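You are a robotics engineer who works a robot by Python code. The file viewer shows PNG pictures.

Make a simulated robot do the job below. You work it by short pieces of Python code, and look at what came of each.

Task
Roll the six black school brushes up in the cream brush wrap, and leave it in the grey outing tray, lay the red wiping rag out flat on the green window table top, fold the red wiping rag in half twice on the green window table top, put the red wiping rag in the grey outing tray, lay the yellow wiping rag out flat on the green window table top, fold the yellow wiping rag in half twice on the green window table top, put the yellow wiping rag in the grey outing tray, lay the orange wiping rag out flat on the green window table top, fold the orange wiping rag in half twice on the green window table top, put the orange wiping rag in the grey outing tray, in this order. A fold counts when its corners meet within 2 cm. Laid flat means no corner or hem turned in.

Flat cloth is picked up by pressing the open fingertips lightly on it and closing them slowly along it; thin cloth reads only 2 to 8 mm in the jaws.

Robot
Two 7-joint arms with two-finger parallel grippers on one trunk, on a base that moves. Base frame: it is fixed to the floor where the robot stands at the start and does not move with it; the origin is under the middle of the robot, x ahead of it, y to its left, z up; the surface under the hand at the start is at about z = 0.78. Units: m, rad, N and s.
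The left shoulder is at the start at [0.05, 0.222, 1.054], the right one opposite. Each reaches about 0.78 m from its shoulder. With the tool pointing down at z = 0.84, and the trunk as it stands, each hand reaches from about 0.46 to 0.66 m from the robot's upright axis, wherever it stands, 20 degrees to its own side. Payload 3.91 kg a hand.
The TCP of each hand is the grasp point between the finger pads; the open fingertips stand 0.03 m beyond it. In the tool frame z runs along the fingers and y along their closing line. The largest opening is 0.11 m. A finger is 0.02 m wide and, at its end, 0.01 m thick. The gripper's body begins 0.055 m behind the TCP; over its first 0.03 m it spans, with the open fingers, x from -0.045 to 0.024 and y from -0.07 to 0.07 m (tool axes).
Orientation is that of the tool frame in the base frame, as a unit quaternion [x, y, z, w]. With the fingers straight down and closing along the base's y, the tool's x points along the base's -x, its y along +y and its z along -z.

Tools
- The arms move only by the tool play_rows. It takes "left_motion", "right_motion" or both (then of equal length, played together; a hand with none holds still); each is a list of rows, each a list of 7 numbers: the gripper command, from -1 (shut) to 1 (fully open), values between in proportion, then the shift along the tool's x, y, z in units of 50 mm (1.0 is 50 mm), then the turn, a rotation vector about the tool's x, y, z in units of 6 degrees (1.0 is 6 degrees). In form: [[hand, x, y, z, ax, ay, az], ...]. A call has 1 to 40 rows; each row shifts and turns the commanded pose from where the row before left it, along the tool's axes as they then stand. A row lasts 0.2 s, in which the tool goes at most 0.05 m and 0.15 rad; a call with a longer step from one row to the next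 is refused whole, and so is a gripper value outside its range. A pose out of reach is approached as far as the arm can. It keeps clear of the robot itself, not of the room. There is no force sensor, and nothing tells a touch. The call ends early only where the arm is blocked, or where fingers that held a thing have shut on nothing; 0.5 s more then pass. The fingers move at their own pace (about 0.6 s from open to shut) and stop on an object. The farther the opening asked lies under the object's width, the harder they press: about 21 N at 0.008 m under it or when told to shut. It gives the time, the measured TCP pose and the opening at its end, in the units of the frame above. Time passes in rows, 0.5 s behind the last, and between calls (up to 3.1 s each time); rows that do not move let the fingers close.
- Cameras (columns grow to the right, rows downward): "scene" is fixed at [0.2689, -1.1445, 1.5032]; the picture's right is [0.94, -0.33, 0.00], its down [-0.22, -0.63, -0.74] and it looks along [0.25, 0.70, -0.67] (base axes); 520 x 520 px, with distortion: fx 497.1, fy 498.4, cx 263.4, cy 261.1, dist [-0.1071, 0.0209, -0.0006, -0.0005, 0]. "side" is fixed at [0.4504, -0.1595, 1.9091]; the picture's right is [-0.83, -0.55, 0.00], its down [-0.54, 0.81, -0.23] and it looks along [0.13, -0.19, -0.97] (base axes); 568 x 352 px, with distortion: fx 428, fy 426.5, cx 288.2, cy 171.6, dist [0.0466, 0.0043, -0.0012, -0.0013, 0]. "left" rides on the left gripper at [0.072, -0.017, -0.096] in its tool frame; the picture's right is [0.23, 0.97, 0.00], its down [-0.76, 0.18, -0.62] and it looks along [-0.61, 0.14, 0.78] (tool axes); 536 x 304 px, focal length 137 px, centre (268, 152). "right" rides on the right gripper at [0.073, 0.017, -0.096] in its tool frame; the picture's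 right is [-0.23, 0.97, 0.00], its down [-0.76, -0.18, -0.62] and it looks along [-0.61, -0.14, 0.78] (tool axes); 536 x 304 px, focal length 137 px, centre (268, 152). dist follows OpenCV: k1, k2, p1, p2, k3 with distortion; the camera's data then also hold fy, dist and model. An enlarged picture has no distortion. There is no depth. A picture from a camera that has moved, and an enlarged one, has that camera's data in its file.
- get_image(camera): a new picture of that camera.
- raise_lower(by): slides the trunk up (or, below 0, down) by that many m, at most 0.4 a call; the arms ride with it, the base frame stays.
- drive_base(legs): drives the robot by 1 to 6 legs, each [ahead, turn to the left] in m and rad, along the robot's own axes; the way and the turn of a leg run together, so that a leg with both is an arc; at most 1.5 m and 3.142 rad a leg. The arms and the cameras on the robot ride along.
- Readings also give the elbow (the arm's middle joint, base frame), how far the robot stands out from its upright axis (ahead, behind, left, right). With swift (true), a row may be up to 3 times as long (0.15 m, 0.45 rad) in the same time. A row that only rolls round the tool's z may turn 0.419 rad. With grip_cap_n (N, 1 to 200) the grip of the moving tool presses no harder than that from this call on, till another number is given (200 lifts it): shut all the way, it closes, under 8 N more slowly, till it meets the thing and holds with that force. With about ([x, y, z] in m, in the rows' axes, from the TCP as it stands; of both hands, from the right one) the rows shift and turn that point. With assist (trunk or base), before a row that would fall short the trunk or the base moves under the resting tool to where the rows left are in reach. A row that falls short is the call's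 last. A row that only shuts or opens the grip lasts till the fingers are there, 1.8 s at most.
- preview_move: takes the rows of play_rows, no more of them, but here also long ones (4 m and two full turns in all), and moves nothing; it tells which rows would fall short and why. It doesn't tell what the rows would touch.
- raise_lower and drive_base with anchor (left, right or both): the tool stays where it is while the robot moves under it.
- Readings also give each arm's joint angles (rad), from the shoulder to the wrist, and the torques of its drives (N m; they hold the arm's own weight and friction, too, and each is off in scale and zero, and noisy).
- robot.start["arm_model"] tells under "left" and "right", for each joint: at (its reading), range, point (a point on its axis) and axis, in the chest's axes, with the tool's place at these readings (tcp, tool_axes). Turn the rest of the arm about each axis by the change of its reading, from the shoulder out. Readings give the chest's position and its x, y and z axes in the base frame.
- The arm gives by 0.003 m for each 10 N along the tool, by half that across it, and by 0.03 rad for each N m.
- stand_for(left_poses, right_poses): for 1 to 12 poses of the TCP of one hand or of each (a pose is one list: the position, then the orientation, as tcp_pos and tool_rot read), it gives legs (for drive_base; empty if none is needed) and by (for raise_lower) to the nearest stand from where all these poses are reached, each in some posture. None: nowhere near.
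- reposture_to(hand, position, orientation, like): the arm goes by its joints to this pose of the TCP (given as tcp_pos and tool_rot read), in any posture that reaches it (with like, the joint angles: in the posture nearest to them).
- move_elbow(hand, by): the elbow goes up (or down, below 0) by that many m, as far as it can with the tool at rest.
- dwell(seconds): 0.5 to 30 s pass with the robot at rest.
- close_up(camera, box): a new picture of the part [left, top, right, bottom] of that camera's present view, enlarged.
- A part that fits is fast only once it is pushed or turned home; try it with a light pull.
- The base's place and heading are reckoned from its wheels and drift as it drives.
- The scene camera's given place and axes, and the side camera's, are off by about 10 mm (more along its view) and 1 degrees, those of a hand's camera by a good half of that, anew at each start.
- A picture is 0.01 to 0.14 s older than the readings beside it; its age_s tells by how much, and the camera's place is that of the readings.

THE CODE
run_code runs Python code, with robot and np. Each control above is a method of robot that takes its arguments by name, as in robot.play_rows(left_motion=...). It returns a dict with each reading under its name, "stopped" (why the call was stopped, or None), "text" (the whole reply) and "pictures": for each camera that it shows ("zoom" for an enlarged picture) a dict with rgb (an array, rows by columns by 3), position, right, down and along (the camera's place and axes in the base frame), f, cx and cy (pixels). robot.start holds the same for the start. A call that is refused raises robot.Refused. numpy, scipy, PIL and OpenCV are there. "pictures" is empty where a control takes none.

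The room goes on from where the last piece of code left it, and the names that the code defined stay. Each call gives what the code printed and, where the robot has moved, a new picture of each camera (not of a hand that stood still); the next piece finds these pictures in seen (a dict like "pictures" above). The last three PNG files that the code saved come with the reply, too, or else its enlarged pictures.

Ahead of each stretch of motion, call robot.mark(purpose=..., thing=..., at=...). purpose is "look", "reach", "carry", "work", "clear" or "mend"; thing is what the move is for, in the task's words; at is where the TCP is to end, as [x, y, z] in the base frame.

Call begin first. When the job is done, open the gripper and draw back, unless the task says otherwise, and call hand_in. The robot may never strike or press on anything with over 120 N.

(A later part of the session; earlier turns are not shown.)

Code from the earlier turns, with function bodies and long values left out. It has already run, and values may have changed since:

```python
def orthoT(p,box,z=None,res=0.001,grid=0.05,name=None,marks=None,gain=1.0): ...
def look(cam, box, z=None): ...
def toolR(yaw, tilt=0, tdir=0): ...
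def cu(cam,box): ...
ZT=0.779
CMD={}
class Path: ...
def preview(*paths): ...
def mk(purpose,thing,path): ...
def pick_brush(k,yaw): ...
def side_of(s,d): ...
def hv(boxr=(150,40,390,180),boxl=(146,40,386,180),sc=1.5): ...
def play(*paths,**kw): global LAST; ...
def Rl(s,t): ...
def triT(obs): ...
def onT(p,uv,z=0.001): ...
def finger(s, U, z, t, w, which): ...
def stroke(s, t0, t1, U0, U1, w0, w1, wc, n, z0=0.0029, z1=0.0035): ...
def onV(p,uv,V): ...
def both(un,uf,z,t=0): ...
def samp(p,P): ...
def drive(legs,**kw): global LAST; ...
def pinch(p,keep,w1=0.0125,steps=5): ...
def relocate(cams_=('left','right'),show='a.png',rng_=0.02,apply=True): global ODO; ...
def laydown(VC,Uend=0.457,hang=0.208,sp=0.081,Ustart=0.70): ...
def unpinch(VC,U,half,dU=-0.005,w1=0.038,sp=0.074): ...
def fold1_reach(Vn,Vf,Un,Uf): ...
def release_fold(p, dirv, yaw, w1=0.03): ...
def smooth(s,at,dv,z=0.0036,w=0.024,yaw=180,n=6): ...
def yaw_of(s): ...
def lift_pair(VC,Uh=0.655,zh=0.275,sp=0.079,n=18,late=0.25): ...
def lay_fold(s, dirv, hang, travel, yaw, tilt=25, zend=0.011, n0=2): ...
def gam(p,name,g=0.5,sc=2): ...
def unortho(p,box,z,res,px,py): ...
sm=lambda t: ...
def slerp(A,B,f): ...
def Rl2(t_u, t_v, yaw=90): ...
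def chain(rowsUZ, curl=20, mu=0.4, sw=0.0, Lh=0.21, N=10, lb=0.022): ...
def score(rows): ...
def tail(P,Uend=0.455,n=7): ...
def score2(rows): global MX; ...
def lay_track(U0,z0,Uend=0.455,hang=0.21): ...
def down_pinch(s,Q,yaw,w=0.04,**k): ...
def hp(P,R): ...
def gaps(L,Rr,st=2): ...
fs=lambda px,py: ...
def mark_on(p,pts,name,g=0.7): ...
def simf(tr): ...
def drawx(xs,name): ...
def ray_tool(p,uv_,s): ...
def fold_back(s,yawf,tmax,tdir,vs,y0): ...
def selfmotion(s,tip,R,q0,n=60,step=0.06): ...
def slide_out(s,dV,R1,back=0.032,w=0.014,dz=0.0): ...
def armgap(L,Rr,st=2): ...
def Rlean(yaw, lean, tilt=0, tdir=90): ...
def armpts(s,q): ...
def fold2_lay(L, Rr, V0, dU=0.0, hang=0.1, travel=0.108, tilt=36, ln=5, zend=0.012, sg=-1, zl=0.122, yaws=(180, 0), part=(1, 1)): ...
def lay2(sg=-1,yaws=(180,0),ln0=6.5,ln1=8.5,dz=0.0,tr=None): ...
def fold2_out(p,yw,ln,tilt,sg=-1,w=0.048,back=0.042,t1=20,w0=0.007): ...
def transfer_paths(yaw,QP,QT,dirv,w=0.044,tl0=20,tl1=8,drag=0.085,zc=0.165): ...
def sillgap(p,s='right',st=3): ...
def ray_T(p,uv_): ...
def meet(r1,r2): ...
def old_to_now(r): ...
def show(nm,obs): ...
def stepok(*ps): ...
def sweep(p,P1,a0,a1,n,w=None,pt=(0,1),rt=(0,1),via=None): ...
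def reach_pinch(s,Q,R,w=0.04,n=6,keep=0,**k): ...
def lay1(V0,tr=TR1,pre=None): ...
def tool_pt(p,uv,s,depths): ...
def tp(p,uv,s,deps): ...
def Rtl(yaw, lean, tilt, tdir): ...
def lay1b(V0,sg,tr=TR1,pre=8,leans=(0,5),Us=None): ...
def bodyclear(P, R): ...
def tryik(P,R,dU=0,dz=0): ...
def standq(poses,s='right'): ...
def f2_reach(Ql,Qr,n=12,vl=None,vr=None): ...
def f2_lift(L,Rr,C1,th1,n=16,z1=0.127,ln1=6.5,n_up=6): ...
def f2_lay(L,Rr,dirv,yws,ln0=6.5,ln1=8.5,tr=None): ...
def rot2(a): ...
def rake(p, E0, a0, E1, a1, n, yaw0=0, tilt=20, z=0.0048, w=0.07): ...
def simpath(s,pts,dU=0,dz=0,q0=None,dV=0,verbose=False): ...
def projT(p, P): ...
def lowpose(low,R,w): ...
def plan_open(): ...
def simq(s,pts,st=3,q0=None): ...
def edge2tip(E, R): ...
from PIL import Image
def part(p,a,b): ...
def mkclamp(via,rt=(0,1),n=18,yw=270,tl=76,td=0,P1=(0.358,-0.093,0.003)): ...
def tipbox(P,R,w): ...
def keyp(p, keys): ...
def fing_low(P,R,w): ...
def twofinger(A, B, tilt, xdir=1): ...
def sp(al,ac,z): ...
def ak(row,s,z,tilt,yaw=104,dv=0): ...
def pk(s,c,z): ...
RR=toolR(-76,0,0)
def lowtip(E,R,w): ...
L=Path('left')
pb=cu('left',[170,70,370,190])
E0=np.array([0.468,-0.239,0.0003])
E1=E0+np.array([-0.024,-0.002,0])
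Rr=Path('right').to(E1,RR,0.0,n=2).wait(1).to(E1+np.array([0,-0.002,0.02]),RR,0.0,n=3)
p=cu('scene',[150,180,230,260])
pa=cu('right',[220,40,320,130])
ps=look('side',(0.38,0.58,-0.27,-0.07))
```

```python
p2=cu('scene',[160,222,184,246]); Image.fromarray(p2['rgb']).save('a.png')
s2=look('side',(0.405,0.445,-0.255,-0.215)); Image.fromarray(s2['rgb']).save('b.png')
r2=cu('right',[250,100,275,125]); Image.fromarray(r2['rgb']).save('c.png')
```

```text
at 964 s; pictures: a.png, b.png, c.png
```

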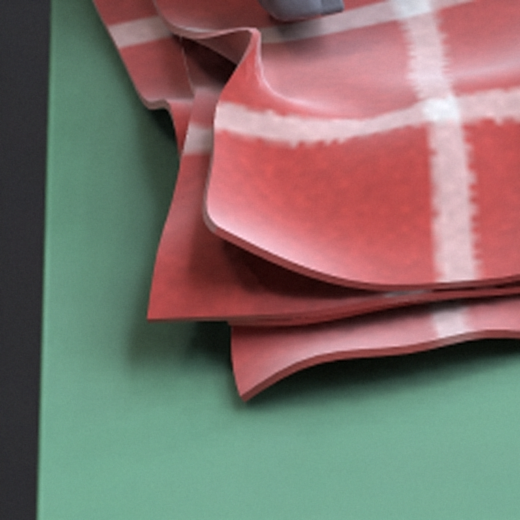

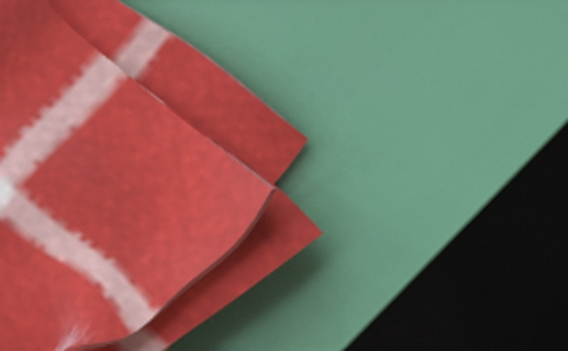

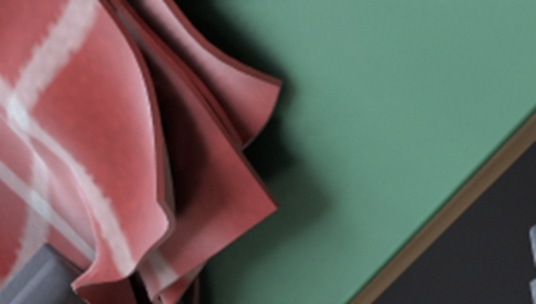

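```python
def corners(d):
    C={k:triT(v) for k,v in d.items()}
    for k,v in C.items(): print(k,np.round(v[0],4),np.round(v[1],4))
    ks=list(C)
    print({a+b:(round(1000*np.linalg.norm(C[a][0]-C[b][0])),round(1000*np.linalg.norm((C[a][0]-C[b][0])[:2]))) for i,a in enumerate(ks) for b in ks[i+1:]})
    return {k:v[0] for k,v in C.items()}
C=corners({'c1':[(p2,(207,220)),(s2,(274,187)),(r2,(168,218))],'c2':[(p2,(148,318)),(s2,(322,234)),(r2,(277,209))],'c3':[(p2,(229,323)),(r2,(242,150))],'c4':[(p2,(243,397)),(s2,(307,140)),(r2,(282,83))]})
```

```text
c1 [ 0.4246 -0.2272  0.0245] [0.0003 0.001  0.0013]
c2 [ 0.4145 -0.23    0.0102] [0.0004 0.0004 0.0003]
c3 [ 0.4255 -0.2287  0.0074] [0.0007 0.0007]
c4 [ 0.4271 -0.2405  0.0028] [0.0003 0.0007 0.0004]
{'c1c2': (18, 10), 'c1c3': (17, 2), 'c1c4': (26, 14), 'c2c3': (11, 11), 'c2c4': (18, 16), 'c3c4': (13, 12)}
at 964 s; pictures: none, as the robot has not moved
```

```python
PL0,RL0,wl=CMD['left']
L=Path('left').to(PL0+np.array([0,0.002,0.03]),RL0,wl,n=3)
sweep(L,np.array([0.40,0.02,0.12]),(104,30,-76),(135,35,-60),9,w=0.04)
A=np.array([0.459,-0.214,0.0047]); B=np.array([0.452,-0.146,0.0047])
P,R,w=twofinger(A,B,0); print(P,w,np.round(R,3)); yw0=np.degrees(np.arctan2(R[1,0],R[0,0])); print(yw0)
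Rr=Path('right').wait(2); sweep(Rr,P+np.array([0,0,0.035]),(-40,45,55),(yw0,0,55),12,w=w,via=np.array([0.42,-0.24,0.08]))
Rr.to(P,R,w,n=4).wait(1)
P2=np.array([0.421,-0.19,0.0047])
n1=len(Rr.pts)
sweep(Rr,P2,(yw0,0,0),(yw0-22,0,0),9,w=w)
L.wait(len(Rr.pts)-len(L.pts))
print(stepok(L,Rr),simpath('left',L.pts)[0],simpath('right',Rr.pts)[0]); armgap(L,Rr,2)
r=preview(L,Rr); print(r['text'][:100]); print(n1,len(Rr.pts))
```

```text
[ 0.4555 -0.18    0.0047] 0.05835934464285041 [[ 0.995  0.102  0.   ]
 [ 0.102 -0.995  0.   ]
 [ 0.    -0.    -1.   ]]
5.8773926066431414
max step 0.114 0.034
True [] []
(0, 191, (0.1)) (2, 184, (0.12)) (4, 166, (0.13)) (6, 146, (0.15)) (8, 148, (0.18)) (10, 164, (0.2)) (12, 159, (0.21)) (14, 151, (0.21)) (16, 156, (0.21)) (18, 164, (0.21)) (20, 163, (0.21)) (22, 162, (0.21)) (24, 161, (0.21)) (26, 161, (0.21)) (28, 161, (0.21))
[ 2.14  1.33 -2.1   2.08  1.94 -0.96 -0.17] [ 1.53  0.18 -1.67  1.48 -1.6   1.46  1.6 ]
28 rows: every row is in reach
every row is in reach
20 29
at 964 s; pictures: scene, side
```

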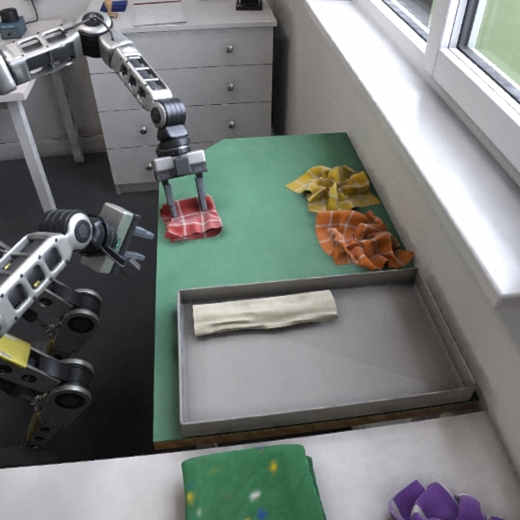

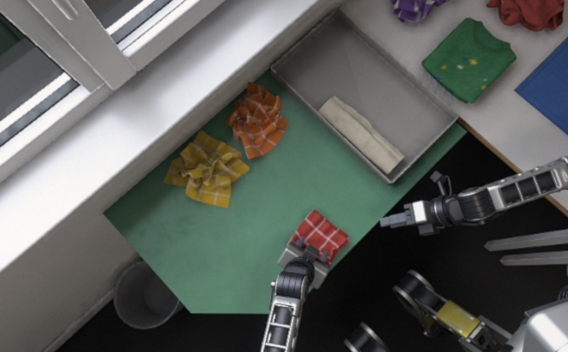

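```python
Lall,Rall=L,Rr
L1=part(Lall,0,15); R1=part(Rall,0,15)
mk('reach','red wiping rag',R1); play(L1,R1)
p=cu('scene',[150,180,230,260]); Image.fromarray(p['rgb']).save('c.png')
pa=cu('right',[190,70,350,190]); Image.fromarray(pa['rgb']).save('a.png')
```

```text
left tip [0.4003 0.0201 0.1188] err mm [ 0.3  0.1 -1.2] rot err [-0.1 -0.  -0.6] w 0.0406 q [ 2.13  1.33 -2.1   2.07  1.94 -0.96 -0.19] tq [6.77, -4.46, 5.69, -0.53]
right tip [ 0.4557 -0.1798  0.04  ] err mm [0.2 0.2 0.3] rot err [ 0.  -0.1 -0.3] w 0.058 q [ 1.58  0.11 -1.63  1.29 -1.54  1.52  1.1 ] tq [14.6, 0.76, 5.79, 0.47]
at 967 s; pictures: scene, right, left, side, c.png, a.png
```

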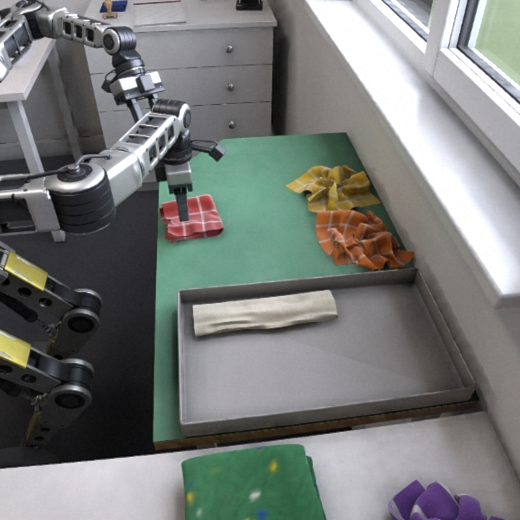

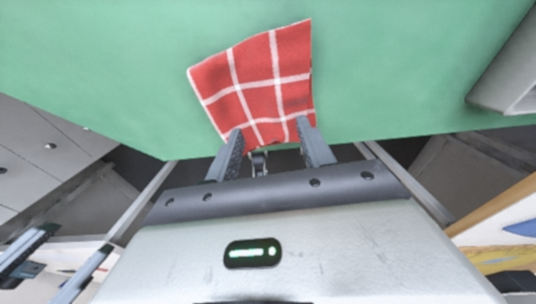

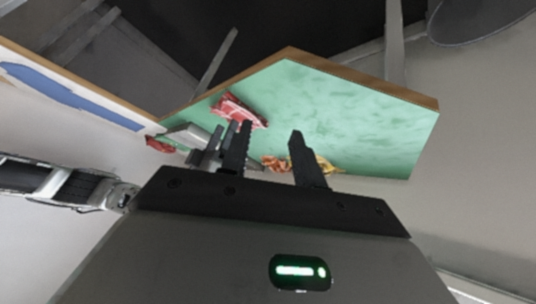

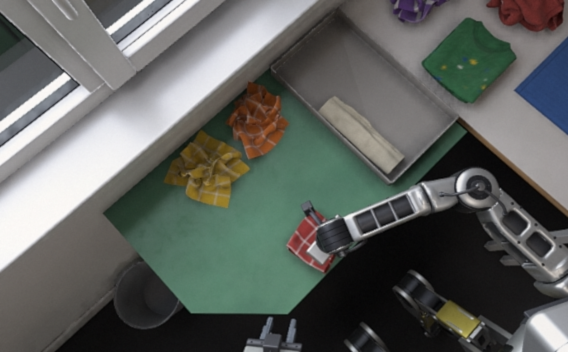

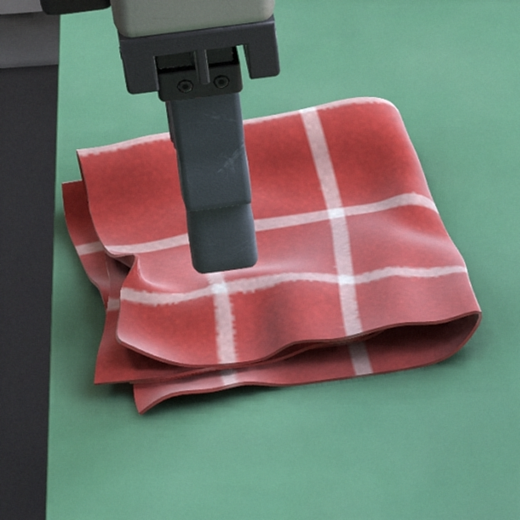

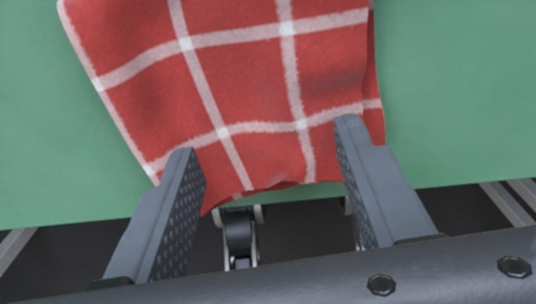

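```python
R=toolR(3)
Pm=np.array([0.4335,-0.194,0.0058])
Rr=Path('right').to(Pm+np.array([0.002,0,0.026]),R,0.014,n=3).to(Pm,R,0.014,n=4)
for w_ in (0.022,0.030,0.038,0.046,0.05): Rr.add(Pm,R,w_)
Rr.wait(4).to(Pm+np.array([0.003,0,0.012]),R,0.05,n=2).to(np.array([0.455,-0.181,0.034]),toolR(5.9),0.058,n=3)
mk('work','red wiping rag',Rr); play(Rr)
p=cu('scene',[150,180,230,260]); Image.fromarray(p['rgb']).save('c.png')
pa=cu('right',[190,70,350,190]); Image.fromarray(pa['rgb']).save('a.png')
pb=cu('left',[200,80,280,140]); Image.fromarray(pb['rgb']).save('b.png')
```

```text
right tip [ 0.4553 -0.1807  0.0341] err mm [0.3 0.3 0.1] rot err [ 0.1  0.1 -0.2] w 0.0586 q [ 1.57  0.11 -1.64  1.29 -1.55  1.51  1.09] tq [14.59, -0.26, 6.1, 0.22]
at 972 s; pictures: scene, right, side, c.png, a.png, b.png
```

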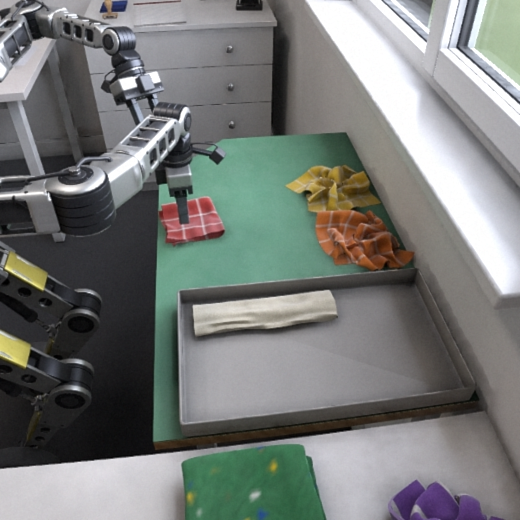

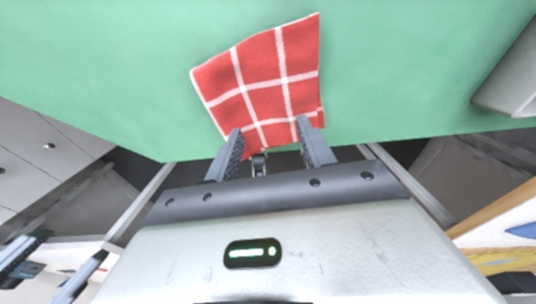

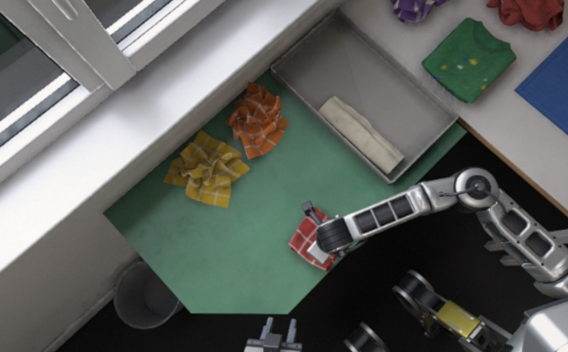

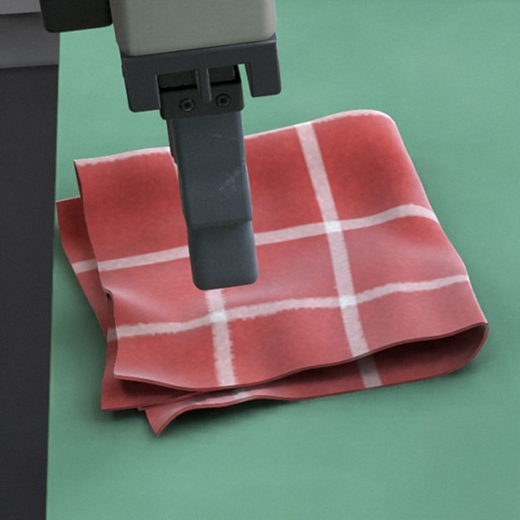

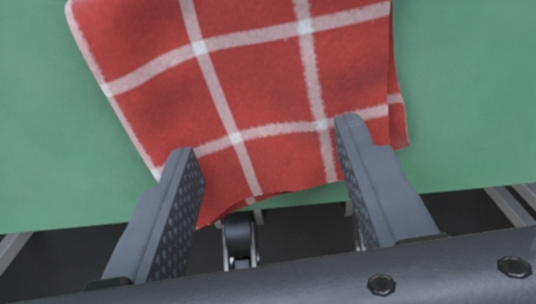

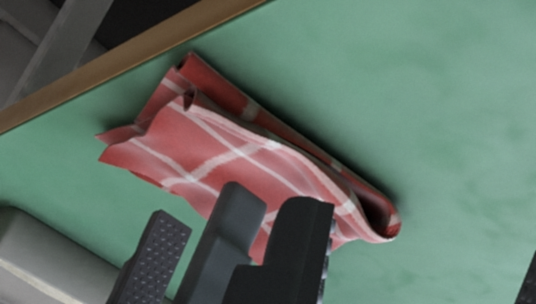

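```python
p2=cu('scene',[160,226,184,250]); Image.fromarray(p2['rgb']).save('a.png')
s2=look('side',(0.405,0.445,-0.265,-0.225)); Image.fromarray(s2['rgb']).save('b.png')
l2=cu('left',[208,92,238,116]); Image.fromarray(l2['rgb']).save('c.png')
```

```text
at 972 s; pictures: a.png, b.png, c.png
```

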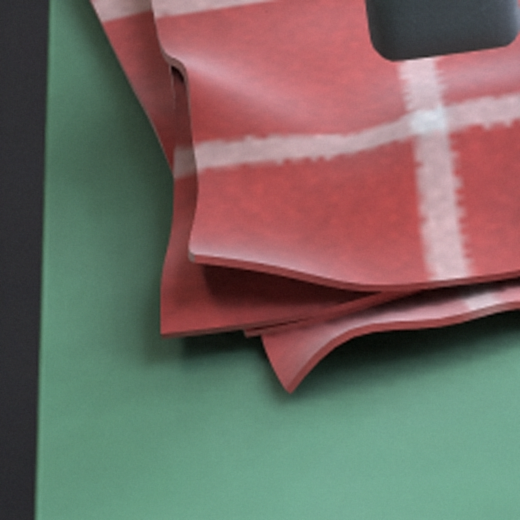

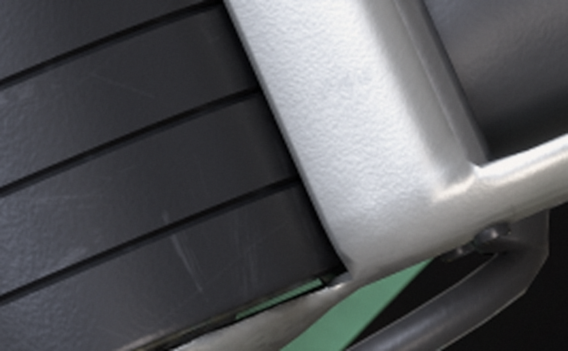

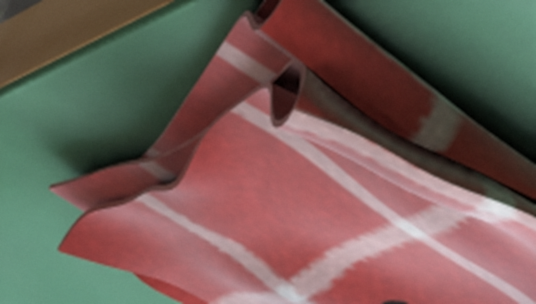

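```python
P=np.array([0.4555,-0.189,0.0047]); R=toolR(5.9); w=0.058
Rr=Path('right').to(P+np.array([0,0,0.016]),R,w,n=2).to(P,R,w,n=3).wait(1)
sweep(Rr,np.array([0.425,-0.195,0.0047]),(5.9,0,0),(-16,0,0),9,w=w)
Rr.wait(1)
print(stepok(Rr))
mk('carry','red wiping rag',Rr); play(Rr)
p=cu('scene',[135,185,215,265]); Image.fromarray(p['rgb']).save('c.png')
pa=cu('right',[170,50,370,190]); Image.fromarray(pa['rgb']).save('a.png')
pb=cu('left',[180,70,280,140]); Image.fromarray(pb['rgb']).save('b.png')
```

```text
max step 0.052 0.008
True
right tip [ 0.4259 -0.1945  0.0056] err mm [0.9 0.5 0.9] rot err [-0.1 -0.1  0. ] w 0.0577 q [ 1.53  0.19 -1.67  1.47 -1.6   1.46  1.58] tq [12.76, -0.32, 5.51, 0.67]
at 976 s; pictures: scene, right, side, c.png, a.png, b.png
```

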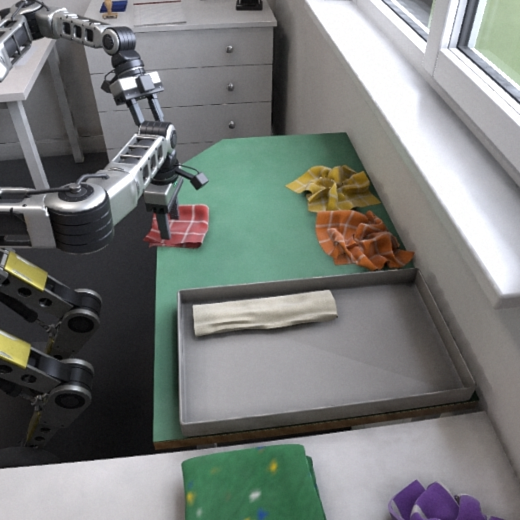

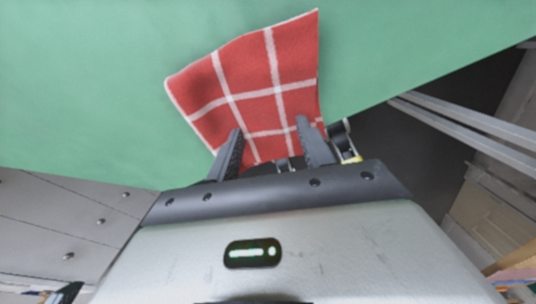

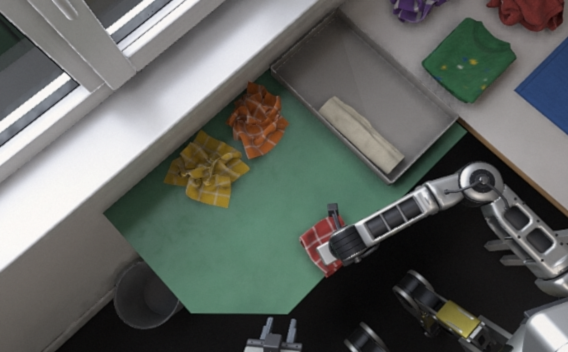

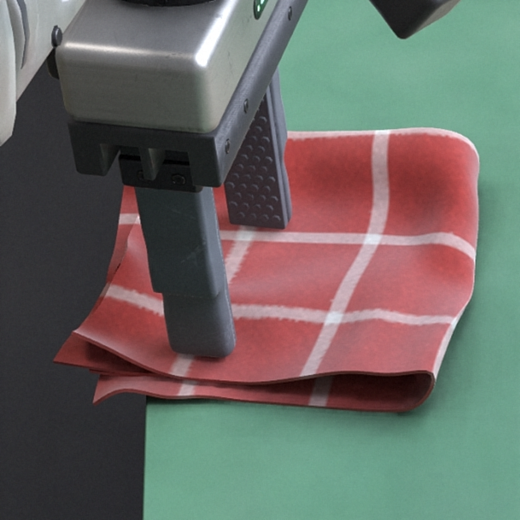

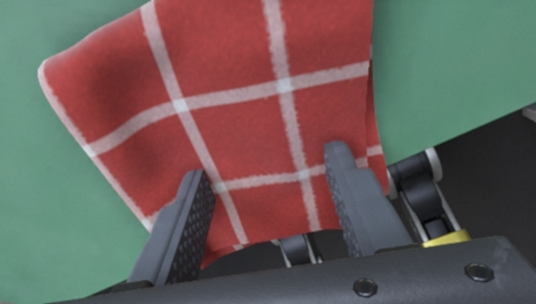

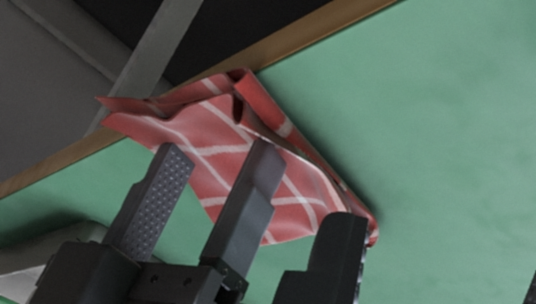

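```python
P,R,w=CMD['right']
best=None
for (yw,tl,td) in [(-50,62,40),(-45,65,45),(-55,58,35),(-40,70,50)]:
    Rc=toolR(yw,tl,td); Pc=np.array([0.372,-0.243,0.006])-0.03*Rc[:,2]
    Rr=Path('right').to(P+np.array([0,0,0.026]),R,w,n=3)
    sweep(Rr,Pc,(-16,0,td),(yw,tl,td),15,w=0.044,via=np.array([0.365,-0.255,0.075]))
    bad,Q=simpath('right',Rr.pts); print((yw,tl,td),bad,np.round(Q[-1],2),np.round(Pc,3),stepok(Rr))
```

```text
max step 0.1 0.014
(-50, 62, 40) [14, 15, 16, 17] [-0.16  0.48 -0.46  2.47 -2.82  0.98  1.65] [ 0.352 -0.26   0.02 ] True
max step 0.101 0.015
(-45, 65, 45) [] [ 0.01  0.81 -0.65  2.43 -2.82  0.72  1.92] [ 0.353 -0.262  0.019] True
max step 0.099 0.014
(-55, 58, 35) [14, 15, 16, 17, 18] [-0.33 -0.11 -0.21  2.47 -2.82  1.26  1.08] [ 0.351 -0.258  0.022] True
max step 0.105 0.015
(-40, 70, 50) [] [ 0.08  0.95 -0.75  2.36 -2.82  0.44  1.98] [ 0.354 -0.265  0.016] True
at 976 s; pictures: none, as the robot has not moved
```

```python
for (yw,tl,td) in [(-35,68,55),(145,68,55),(-30,72,60)]:
    Rc=toolR(yw,tl,td); Pc=np.array([0.387,-0.226,0.004])-0.04*Rc[:,2]
    Rr=Path('right').to(P+np.array([0,0,0.026]),R,w,n=3)
    sweep(Rr,Pc,(-16,0,td),(yw,tl,td),15 if yw<0 else 30,w=0.044,via=np.array([0.365,-0.255,0.075]))
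    Rr.to(Pc+0.04*Rc[:,2],Rc,0.044,n=4)
    bad,Q=simpath('right',Rr.pts); print((yw,tl,td),bad,np.round(Q[-1],2),np.round(Pc,3),stepok(Rr))
    T=Path('right'); T.pts=[Rr.pts[-1]]
    keyp(T,[(0,0.387,-0.226,0.004,yw,tl,td,0),(10,0.44,-0.24,0.21,yw-10,10,td,0)])
    bad,Q2=simpath('right',T.pts,q0=Q[-1]); print(' lift',bad,np.round(Q2[-1],2))
    y1=-105 if yw<0 else 60
    td1=y1+90 if yw<0 else y1-90
    T2=Path('right'); T2.pts=[(np.array([0.61,-0.24,0.21]),)+T.pts[-1][1:]]
    keyp(T2,[(0,0.61,-0.24,0.21,yw-10,10,td,0),(15,0.79,-0.60,0.19,y1,25,td1,0),(20,0.82,-0.60,0.13,y1,35,td1,0),(30,0.785,-0.54,0.02,y1,42,td1,0)])
    bad,Q3=simpath('right',T2.pts,q0=Q2[-1],dU=-0.17); print(' tray',bad,np.round(Q3[15],2),np.round(Q3[-1],2)); sillgap(T2)
```

```text
max step 0.1 0.014
(-35, 68, 55) [] [ 0.56  0.91 -1.17  2.19 -2.82  0.42  2.14] [ 0.366 -0.256  0.019] True
 lift [] [ 1.7   0.37 -1.23  1.56 -1.5   1.79  2.02]
 tray [] [ 1.67  0.77 -1.29  1.02 -1.9   1.51  2.05] [ 1.27  0.9  -1.42  1.51 -2.39  1.05  2.65]
sill/wall [(0, 181, 236, 'X'), (3, 166, 226, 'X'), (6, 153, 214, 'X'), (9, 147, 209, 'X'), (12, 139, 201, 'X'), (15, 131, 193, 'X'), (18, 120, 181, 'X'), (21, 123, 177, 'X'), (24, 136, 175, 'X'), (27, 151, 173, 'X'), (30, 165, 172, 'X')] [ 1.49  0.3  -2.1   0.37 -1.4   0.62  2.08]
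max step 0.124 0.012
(145, 68, 55) [] [ 0.56  0.91 -1.17  2.19 -2.82  0.42 -1.  ] [ 0.366 -0.256  0.019] True
 lift [] [ 1.7   0.37 -1.23  1.56 -1.5   1.79 -1.12]
 tray [] [ 1.69  0.72 -1.35  0.99 -1.97  1.56 -0.81] [ 1.34  0.8  -1.51  1.45 -2.44  1.23 -0.2 ]
sill/wall [(0, 213, 274, 'X'), (3, 163, 223, 'X'), (6, 153, 213, 'X'), (9, 141, 185, 'X'), (12, 120, 148, 'X'), (15, 97, 127, 'X'), (18, 66, 119, 'X'), (21, 60, 122, 'X'), (24, 71, 131, 'X'), (27, 97, 146, 'X'), (30, 135, 170, 'X')] [ 1.42  0.12 -2.24  0.07 -1.32  0.75 -0.86]
max step 0.104 0.014
(-30, 72, 60) [] [ 0.66  0.95 -1.29  2.12 -2.82  0.2   2.16] [ 0.368 -0.259  0.016] True
 lift [] [ 1.91  0.41 -1.52  1.55 -1.28  1.59  1.89]
 tray [] [ 1.86  0.78 -1.69  1.02 -1.65  1.37  2.08] [ 1.56  0.89 -1.84  1.51 -2.28  0.91  2.8 ]
sill/wall [(0, 179, 234, 'X'), (3, 167, 226, 'X'), (6, 153, 214, 'X'), (9, 148, 209, 'X'), (12, 139, 201, 'X'), (15, 131, 193, 'X'), (18, 120, 181, 'X'), (21, 123, 177, 'X'), (24, 136, 175, 'X'), (27, 151, 173, 'X'), (30, 165, 172, 'X')] [ 1.49  0.3  -2.1   0.37 -1.4   0.62  2.08]
at 976 s; pictures: none, as the robot has not moved
```

```python
yw,tl,td=-35,68,55
Rc=toolR(yw,tl,td); Pc=np.array([0.387,-0.226,0.003])-0.05*Rc[:,2]
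Rr=Path('right').to(P+np.array([0,0,0.028]),R,w,n=3)
sweep(Rr,Pc,(-16,0,td),(yw,tl,td),14,w=0.044,via=np.array([0.365,-0.26,0.085]))
print(stepok(Rr),[np.round(min(f[1] for f in fing_low(*x)),3) for x in Rr.pts],[np.round(x[0][:2],3) for x in Rr.pts[-6:]])
r=preview(Rr); print(r['text'][:100])
if 'every row' in r['text']:
    mk('reach','red wiping rag',Rr); play(Rr)
    p=cu('scene',[135,195,195,255]); Image.fromarray(p['rgb']).save('c.png')
    pa=cu('right',[215,70,325,150]); Image.fromarray(pa['rgb']).save('a.png')
    ps=look('side',(0.34,0.54,-0.30,-0.10))
    orthoT(ps,(0.34,0.54,-0.30,-0.10),z=ZT+0.005,res=0.0004,grid=0.02,name='b.png')
```

```text
max step 0.107 0.016
True [np.float64(0.005), np.float64(0.013), np.float64(0.025), np.float64(0.033), np.float64(0.033), np.float64(0.035), np.float64(0.036), np.float64(0.038), np.float64(0.039), np.float64(0.038), np.float64(0.036), np.float64(0.031), np.float64(0.024), np.float64(0.016), np.float64(0.007), np.float64(-0.001), np.float64(-0.006), np.float64(-0.008)] [array([ 0.368, -0.256]), array([ 0.364, -0.26 ]), array([ 0.362, -0.262]), array([ 0.361, -0.263]), array([ 0.361, -0.264]), array([ 0.36 , -0.264])]
17 rows: every row is in reach
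every row is in reach
right tip [ 0.3606 -0.2646  0.021 ] err mm [ 0.2 -0.6 -0.7] rot err [ 0.1 -0.3  0.1] w 0.0437 q [ 0.52  1.1  -1.15  2.32 -2.86  0.34  2.22] tq [6.18, 3.77, 4.87, 4.18]
at 979 s; pictures: scene, right, side, c.png, a.png, b.png
```

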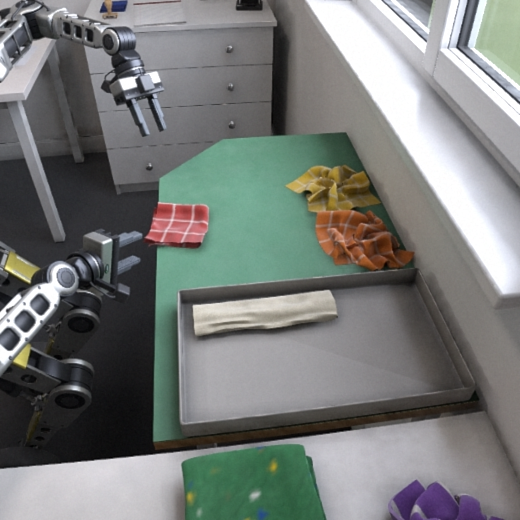

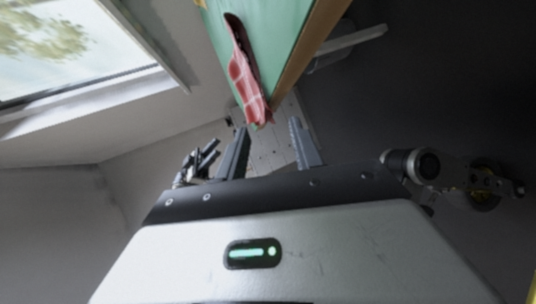

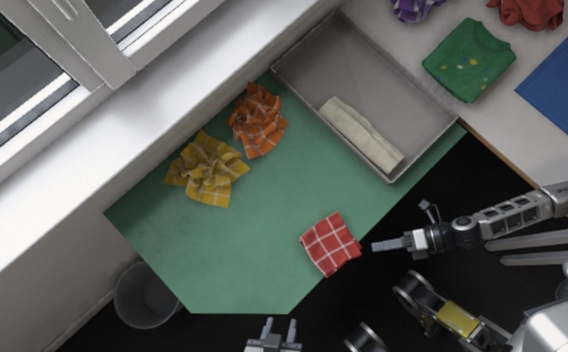

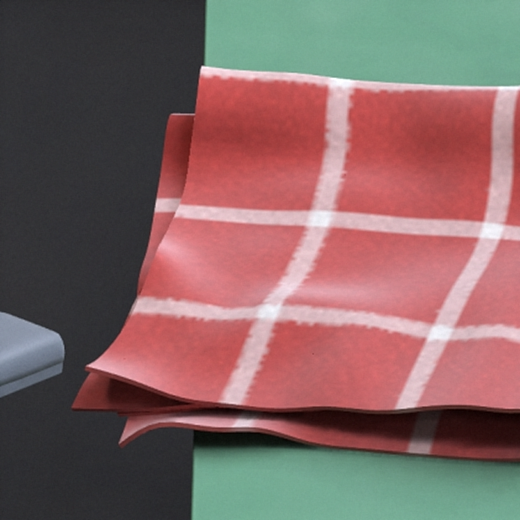

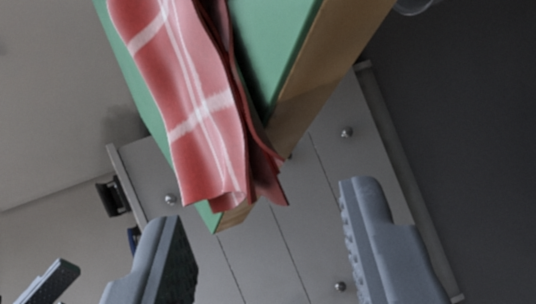

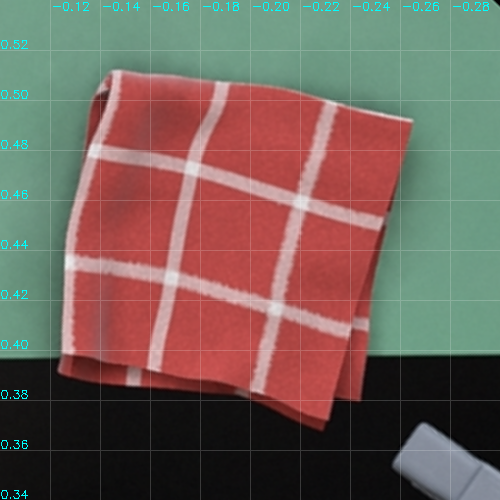

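```python
y=Rc[:,1]; z=Rc[:,2]; print(y,z)
def lp(E,w,R=None):
    R=Rc if R is None else R; yy=R[:,1] if R[2,1]<0 else -R[:,1]
    return np.array(E)-w/2*yy
w=0.034
Rr=Path('right').to(lp((0.358,-0.24,-0.010),0.04),Rc,0.04,n=3).to(lp((0.368,-0.214,-0.009),w),Rc,w,n=3)
Rr.to(lp((0.3685,-0.214,0.010),w),Rc,w,n=4)
print(simpath('right',Rr.pts)[0])
mk('mend','red wiping rag',Rr); play(Rr)
p=cu('scene',[135,215,175,255]); Image.fromarray(p['rgb']).save('c.png')
pa=cu('right',[225,80,315,150]); Image.fromarray(pa['rgb']).save('a.png')
pb=cu('left',[185,78,235,112]); Image.fromarray(pb['rgb']).save('b.png')
```

```text
[-0.2149 -0.3069 -0.9272] [ 0.5318  0.7595 -0.3746]
[]
right tip [ 0.3724 -0.2087  0.0253] err mm [ 0.2  0.  -0.5] rot err [ 0.2 -0.1  0. ] w 0.0338 q [ 0.37  0.8  -0.94  2.28 -2.7   0.59  1.91] tq [6.75, 2.34, 4.41, 5.41]
at 982 s; pictures: scene, right, side, c.png, a.png, b.png
```

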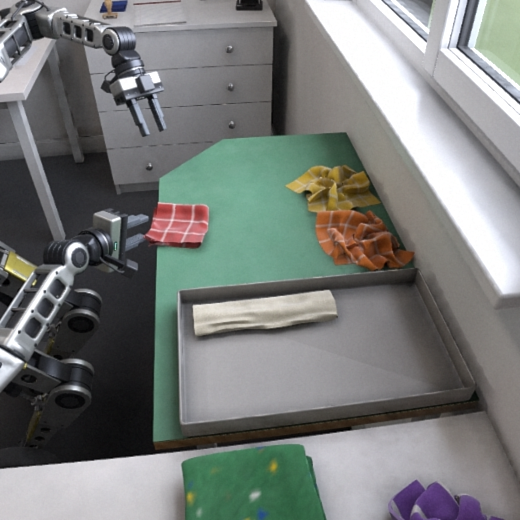

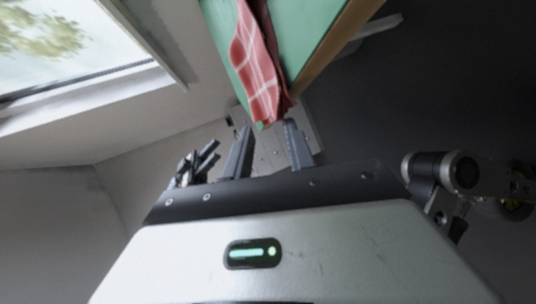

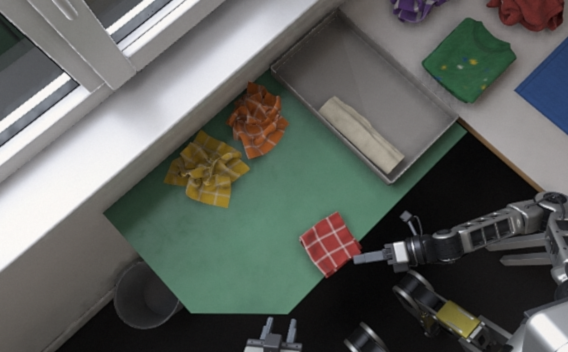

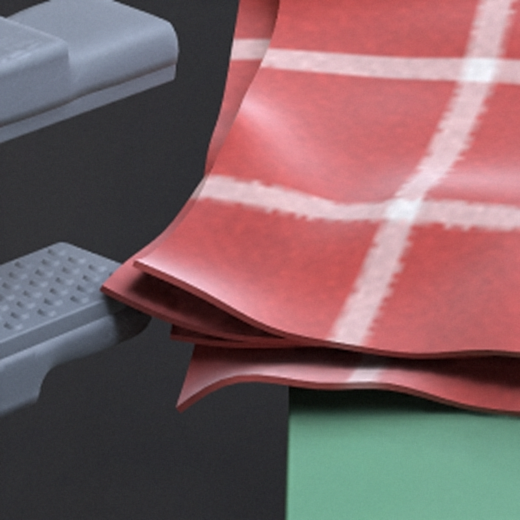

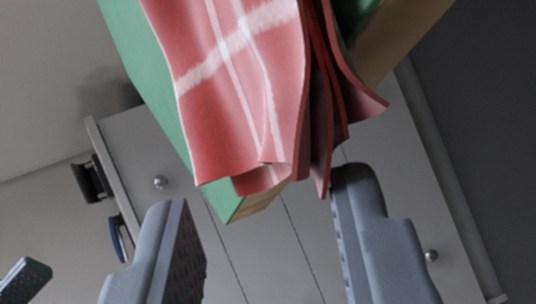

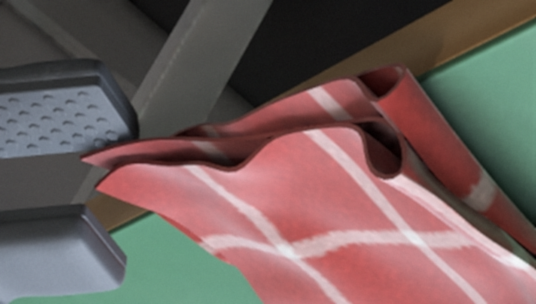

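```python
w=0.028
Rr=Path('right').to(lp((0.372,-0.2145,0.0165),0.031),Rc,0.031,n=2).to(lp((0.3815,-0.216,0.0175),w),Rc,w,n=3)
mk('mend','red wiping rag',Rr); play(Rr)
p=cu('scene',[135,215,175,255]); Image.fromarray(p['rgb']).save('c.png')
pa=cu('right',[225,80,315,150]); Image.fromarray(pa['rgb']).save('a.png')
pb=cu('left',[185,78,235,112]); Image.fromarray(pb['rgb']).save('b.png')
```

```text
right tip [ 0.3845 -0.2114  0.0301] err mm [-0.   0.3 -0.4] rot err [ 0.2 -0.2  0.1] w 0.0276 q [ 0.4   0.79 -0.92  2.25 -2.62  0.58  1.86] tq [7.43, 3.08, 4.94, 4.37]
at 983 s; pictures: scene, right, side, c.png, a.png, b.png
```

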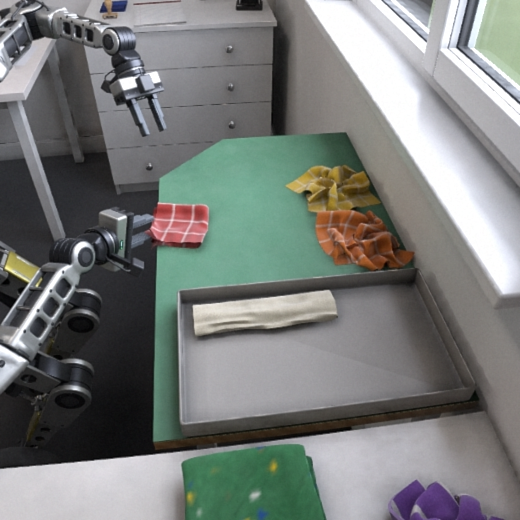

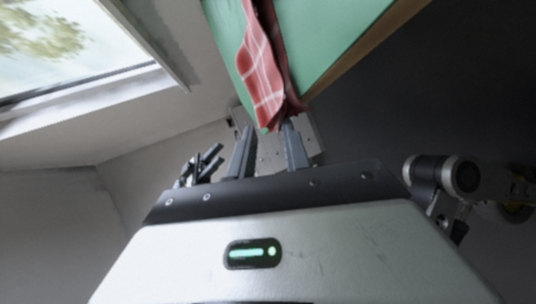

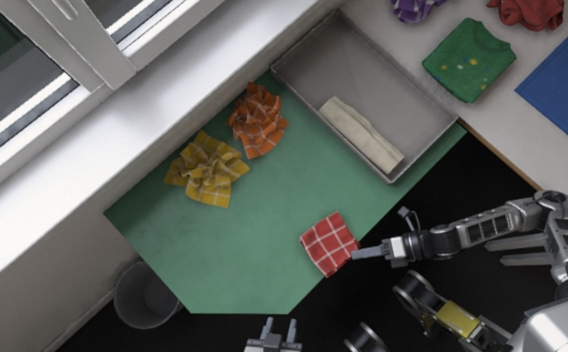

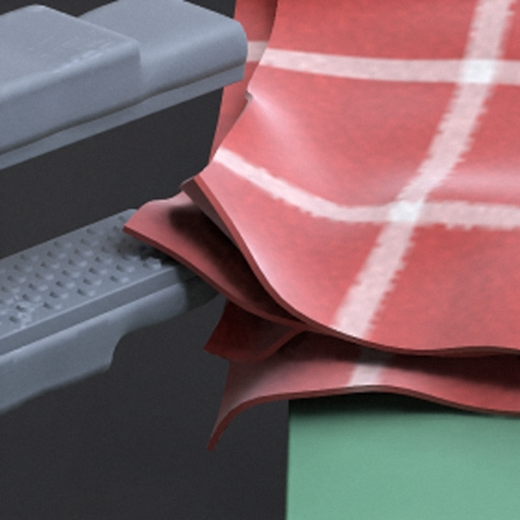

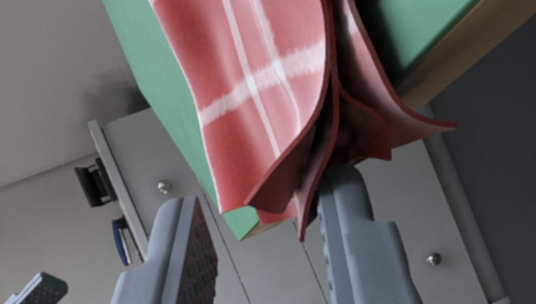

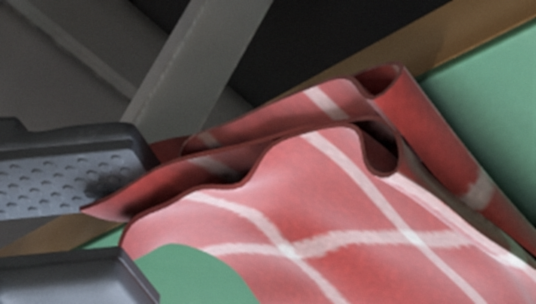

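```python
Pn,Rn=CMD['right'][:2]
for nm,o in [('c1',[(pa,(245,205)),(p,(194,178))]),('c2',[(pa,(303,240)),(p,(124,229)),(pb,(82,212))]),('c3',[(pa,(391,159)),(p,(205,348))]),('c4',[(pa,(456,126)),(p,(210,450))]),('c1hem',[(pb,(197,195)),(p,(218,155))])]:
    X,e=triT(o); print(nm,X,e,np.round(Rn.T@(X-Pn),4))
```

```text
c1 [ 0.3877 -0.2297  0.0384] [0.0004 0.0004] [ 0.0129 -0.0025 -0.0149]
c2 [ 0.375  -0.2299  0.029 ] [0.0007 0.0006 0.0011] [ 0.0026  0.009  -0.0183]
c3 [ 0.3847 -0.2323  0.0042] [0.0002 0.0002] [ 0.012   0.0306 -0.0057]
c4 [ 0.3846 -0.2477 -0.0041] [0.0006 0.0006] [ 0.0207  0.0431 -0.0143]
c1hem [ 0.3878 -0.2014  0.0194] [0.0005 0.0005] [-0.0032  0.0064  0.0137]
at 983 s; pictures: none, as the robot has not moved
```

```python
x=Rc[:,0]; E=np.array([0.3815,-0.216,0.0185])+0.004*x+0.002*z
Rr=Path('right').add(lp(E,0.028),Rc,0.028).add(lp(E,0.021),Rc,0.021).add(lp(E,0.014),Rc,0.014).add(lp(E,0.007),Rc,0.0).wait(2)
mk('mend','red wiping rag',Rr); play(Rr)
p=cu('scene',[135,215,175,255]); Image.fromarray(p['rgb']).save('c.png')
pa=cu('right',[225,80,315,150]); Image.fromarray(pa['rgb']).save('a.png')
ps=look('side',(0.34,0.54,-0.30,-0.10))
orthoT(ps,(0.34,0.54,-0.30,-0.10),z=ZT+0.005,res=0.0004,grid=0.02,name='b.png')
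```

```text
right tip [ 0.3868 -0.2158  0.0202] err mm [ 0.2 -0.1 -0.8] rot err [ 0.1 -0.2  0.2] w 0.0025 q [ 0.38  0.8  -0.92  2.22 -2.62  0.55  1.84] tq [7.59, 3.17, 4.47, 4.59]
at 984 s; pictures: scene, right, side, c.png, a.png, b.png
```

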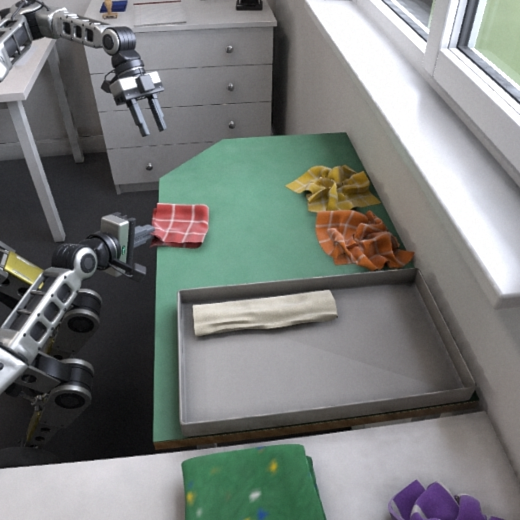

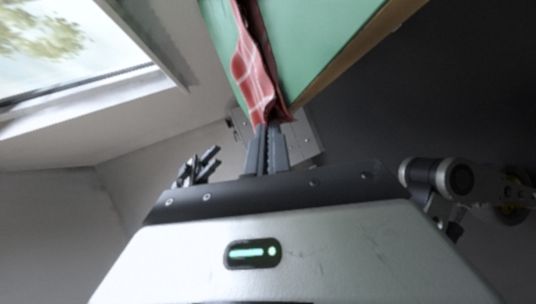

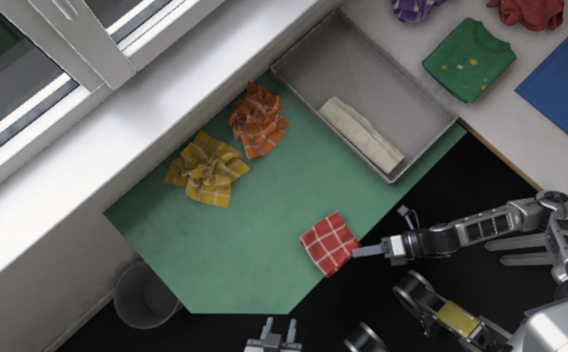

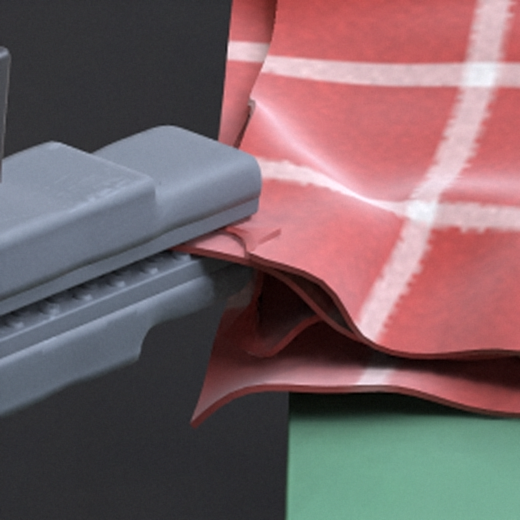

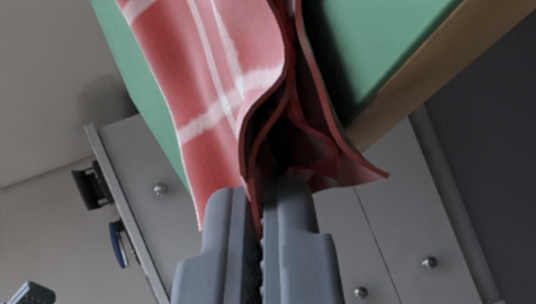

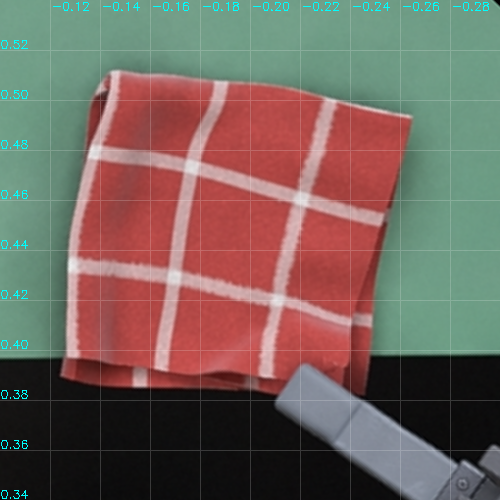

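```python
p=cu('scene',[146,228,164,246]); Image.fromarray(p['rgb']).save('c.png')
pa=cu('right',[252,100,296,128]); Image.fromarray(pa['rgb']).save('a.png')
s2=look('side',(0.37,0.41,-0.25,-0.21)); Image.fromarray(s2['rgb']).save('b.png')
```

```text
at 984 s; pictures: c.png, a.png, b.png
```

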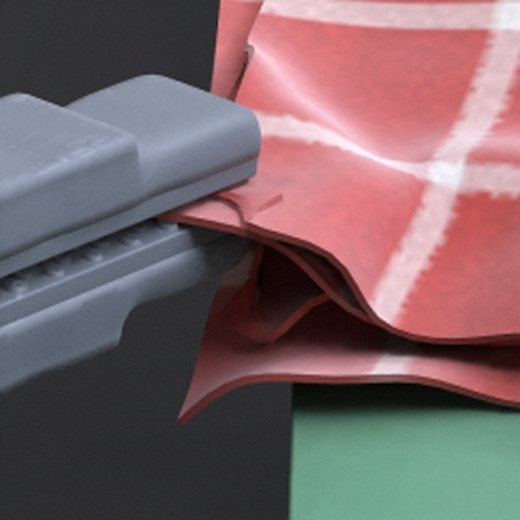

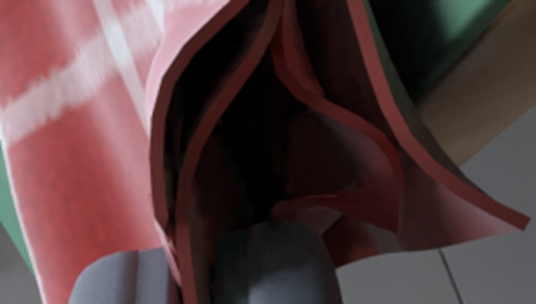

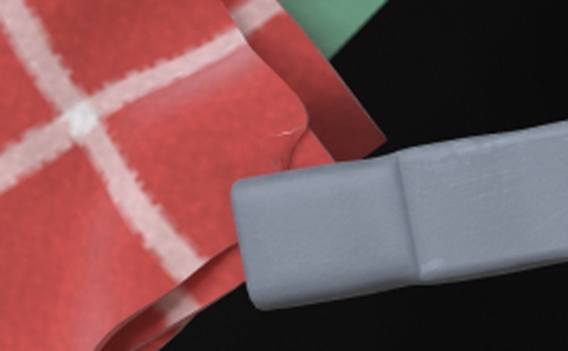

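```python
P0=CMD['right'][0]
Rr=Path('right').to(P0+np.array([-0.001,-0.006,0.007]),Rc,0.0,n=2).to(P0+np.array([0.008,-0.012,0.007]),Rc,0.0,n=3).wait(1)
mk('mend','red wiping rag',Rr); play(Rr)
p=cu('scene',[135,215,175,255]); Image.fromarray(p['rgb']).save('c.png')
pa=cu('right',[225,80,315,150]); Image.fromarray(pa['rgb']).save('a.png')
ps=look('side',(0.34,0.54,-0.30,-0.10))
orthoT(ps,(0.34,0.54,-0.30,-0.10),z=ZT+0.005,res=0.0004,grid=0.02,name='b.png')
```

```text
right tip [ 0.3945 -0.2275  0.0271] err mm [-0.1  0.2 -0.9] rot err [ 0.1 -0.2  0.2] w 0.0025 q [ 0.41  0.84 -0.92  2.22 -2.54  0.52  1.82] tq [7.72, 3.31, 4.93, 4.79]
at 986 s; pictures: scene, right, side, c.png, a.png, b.png
```

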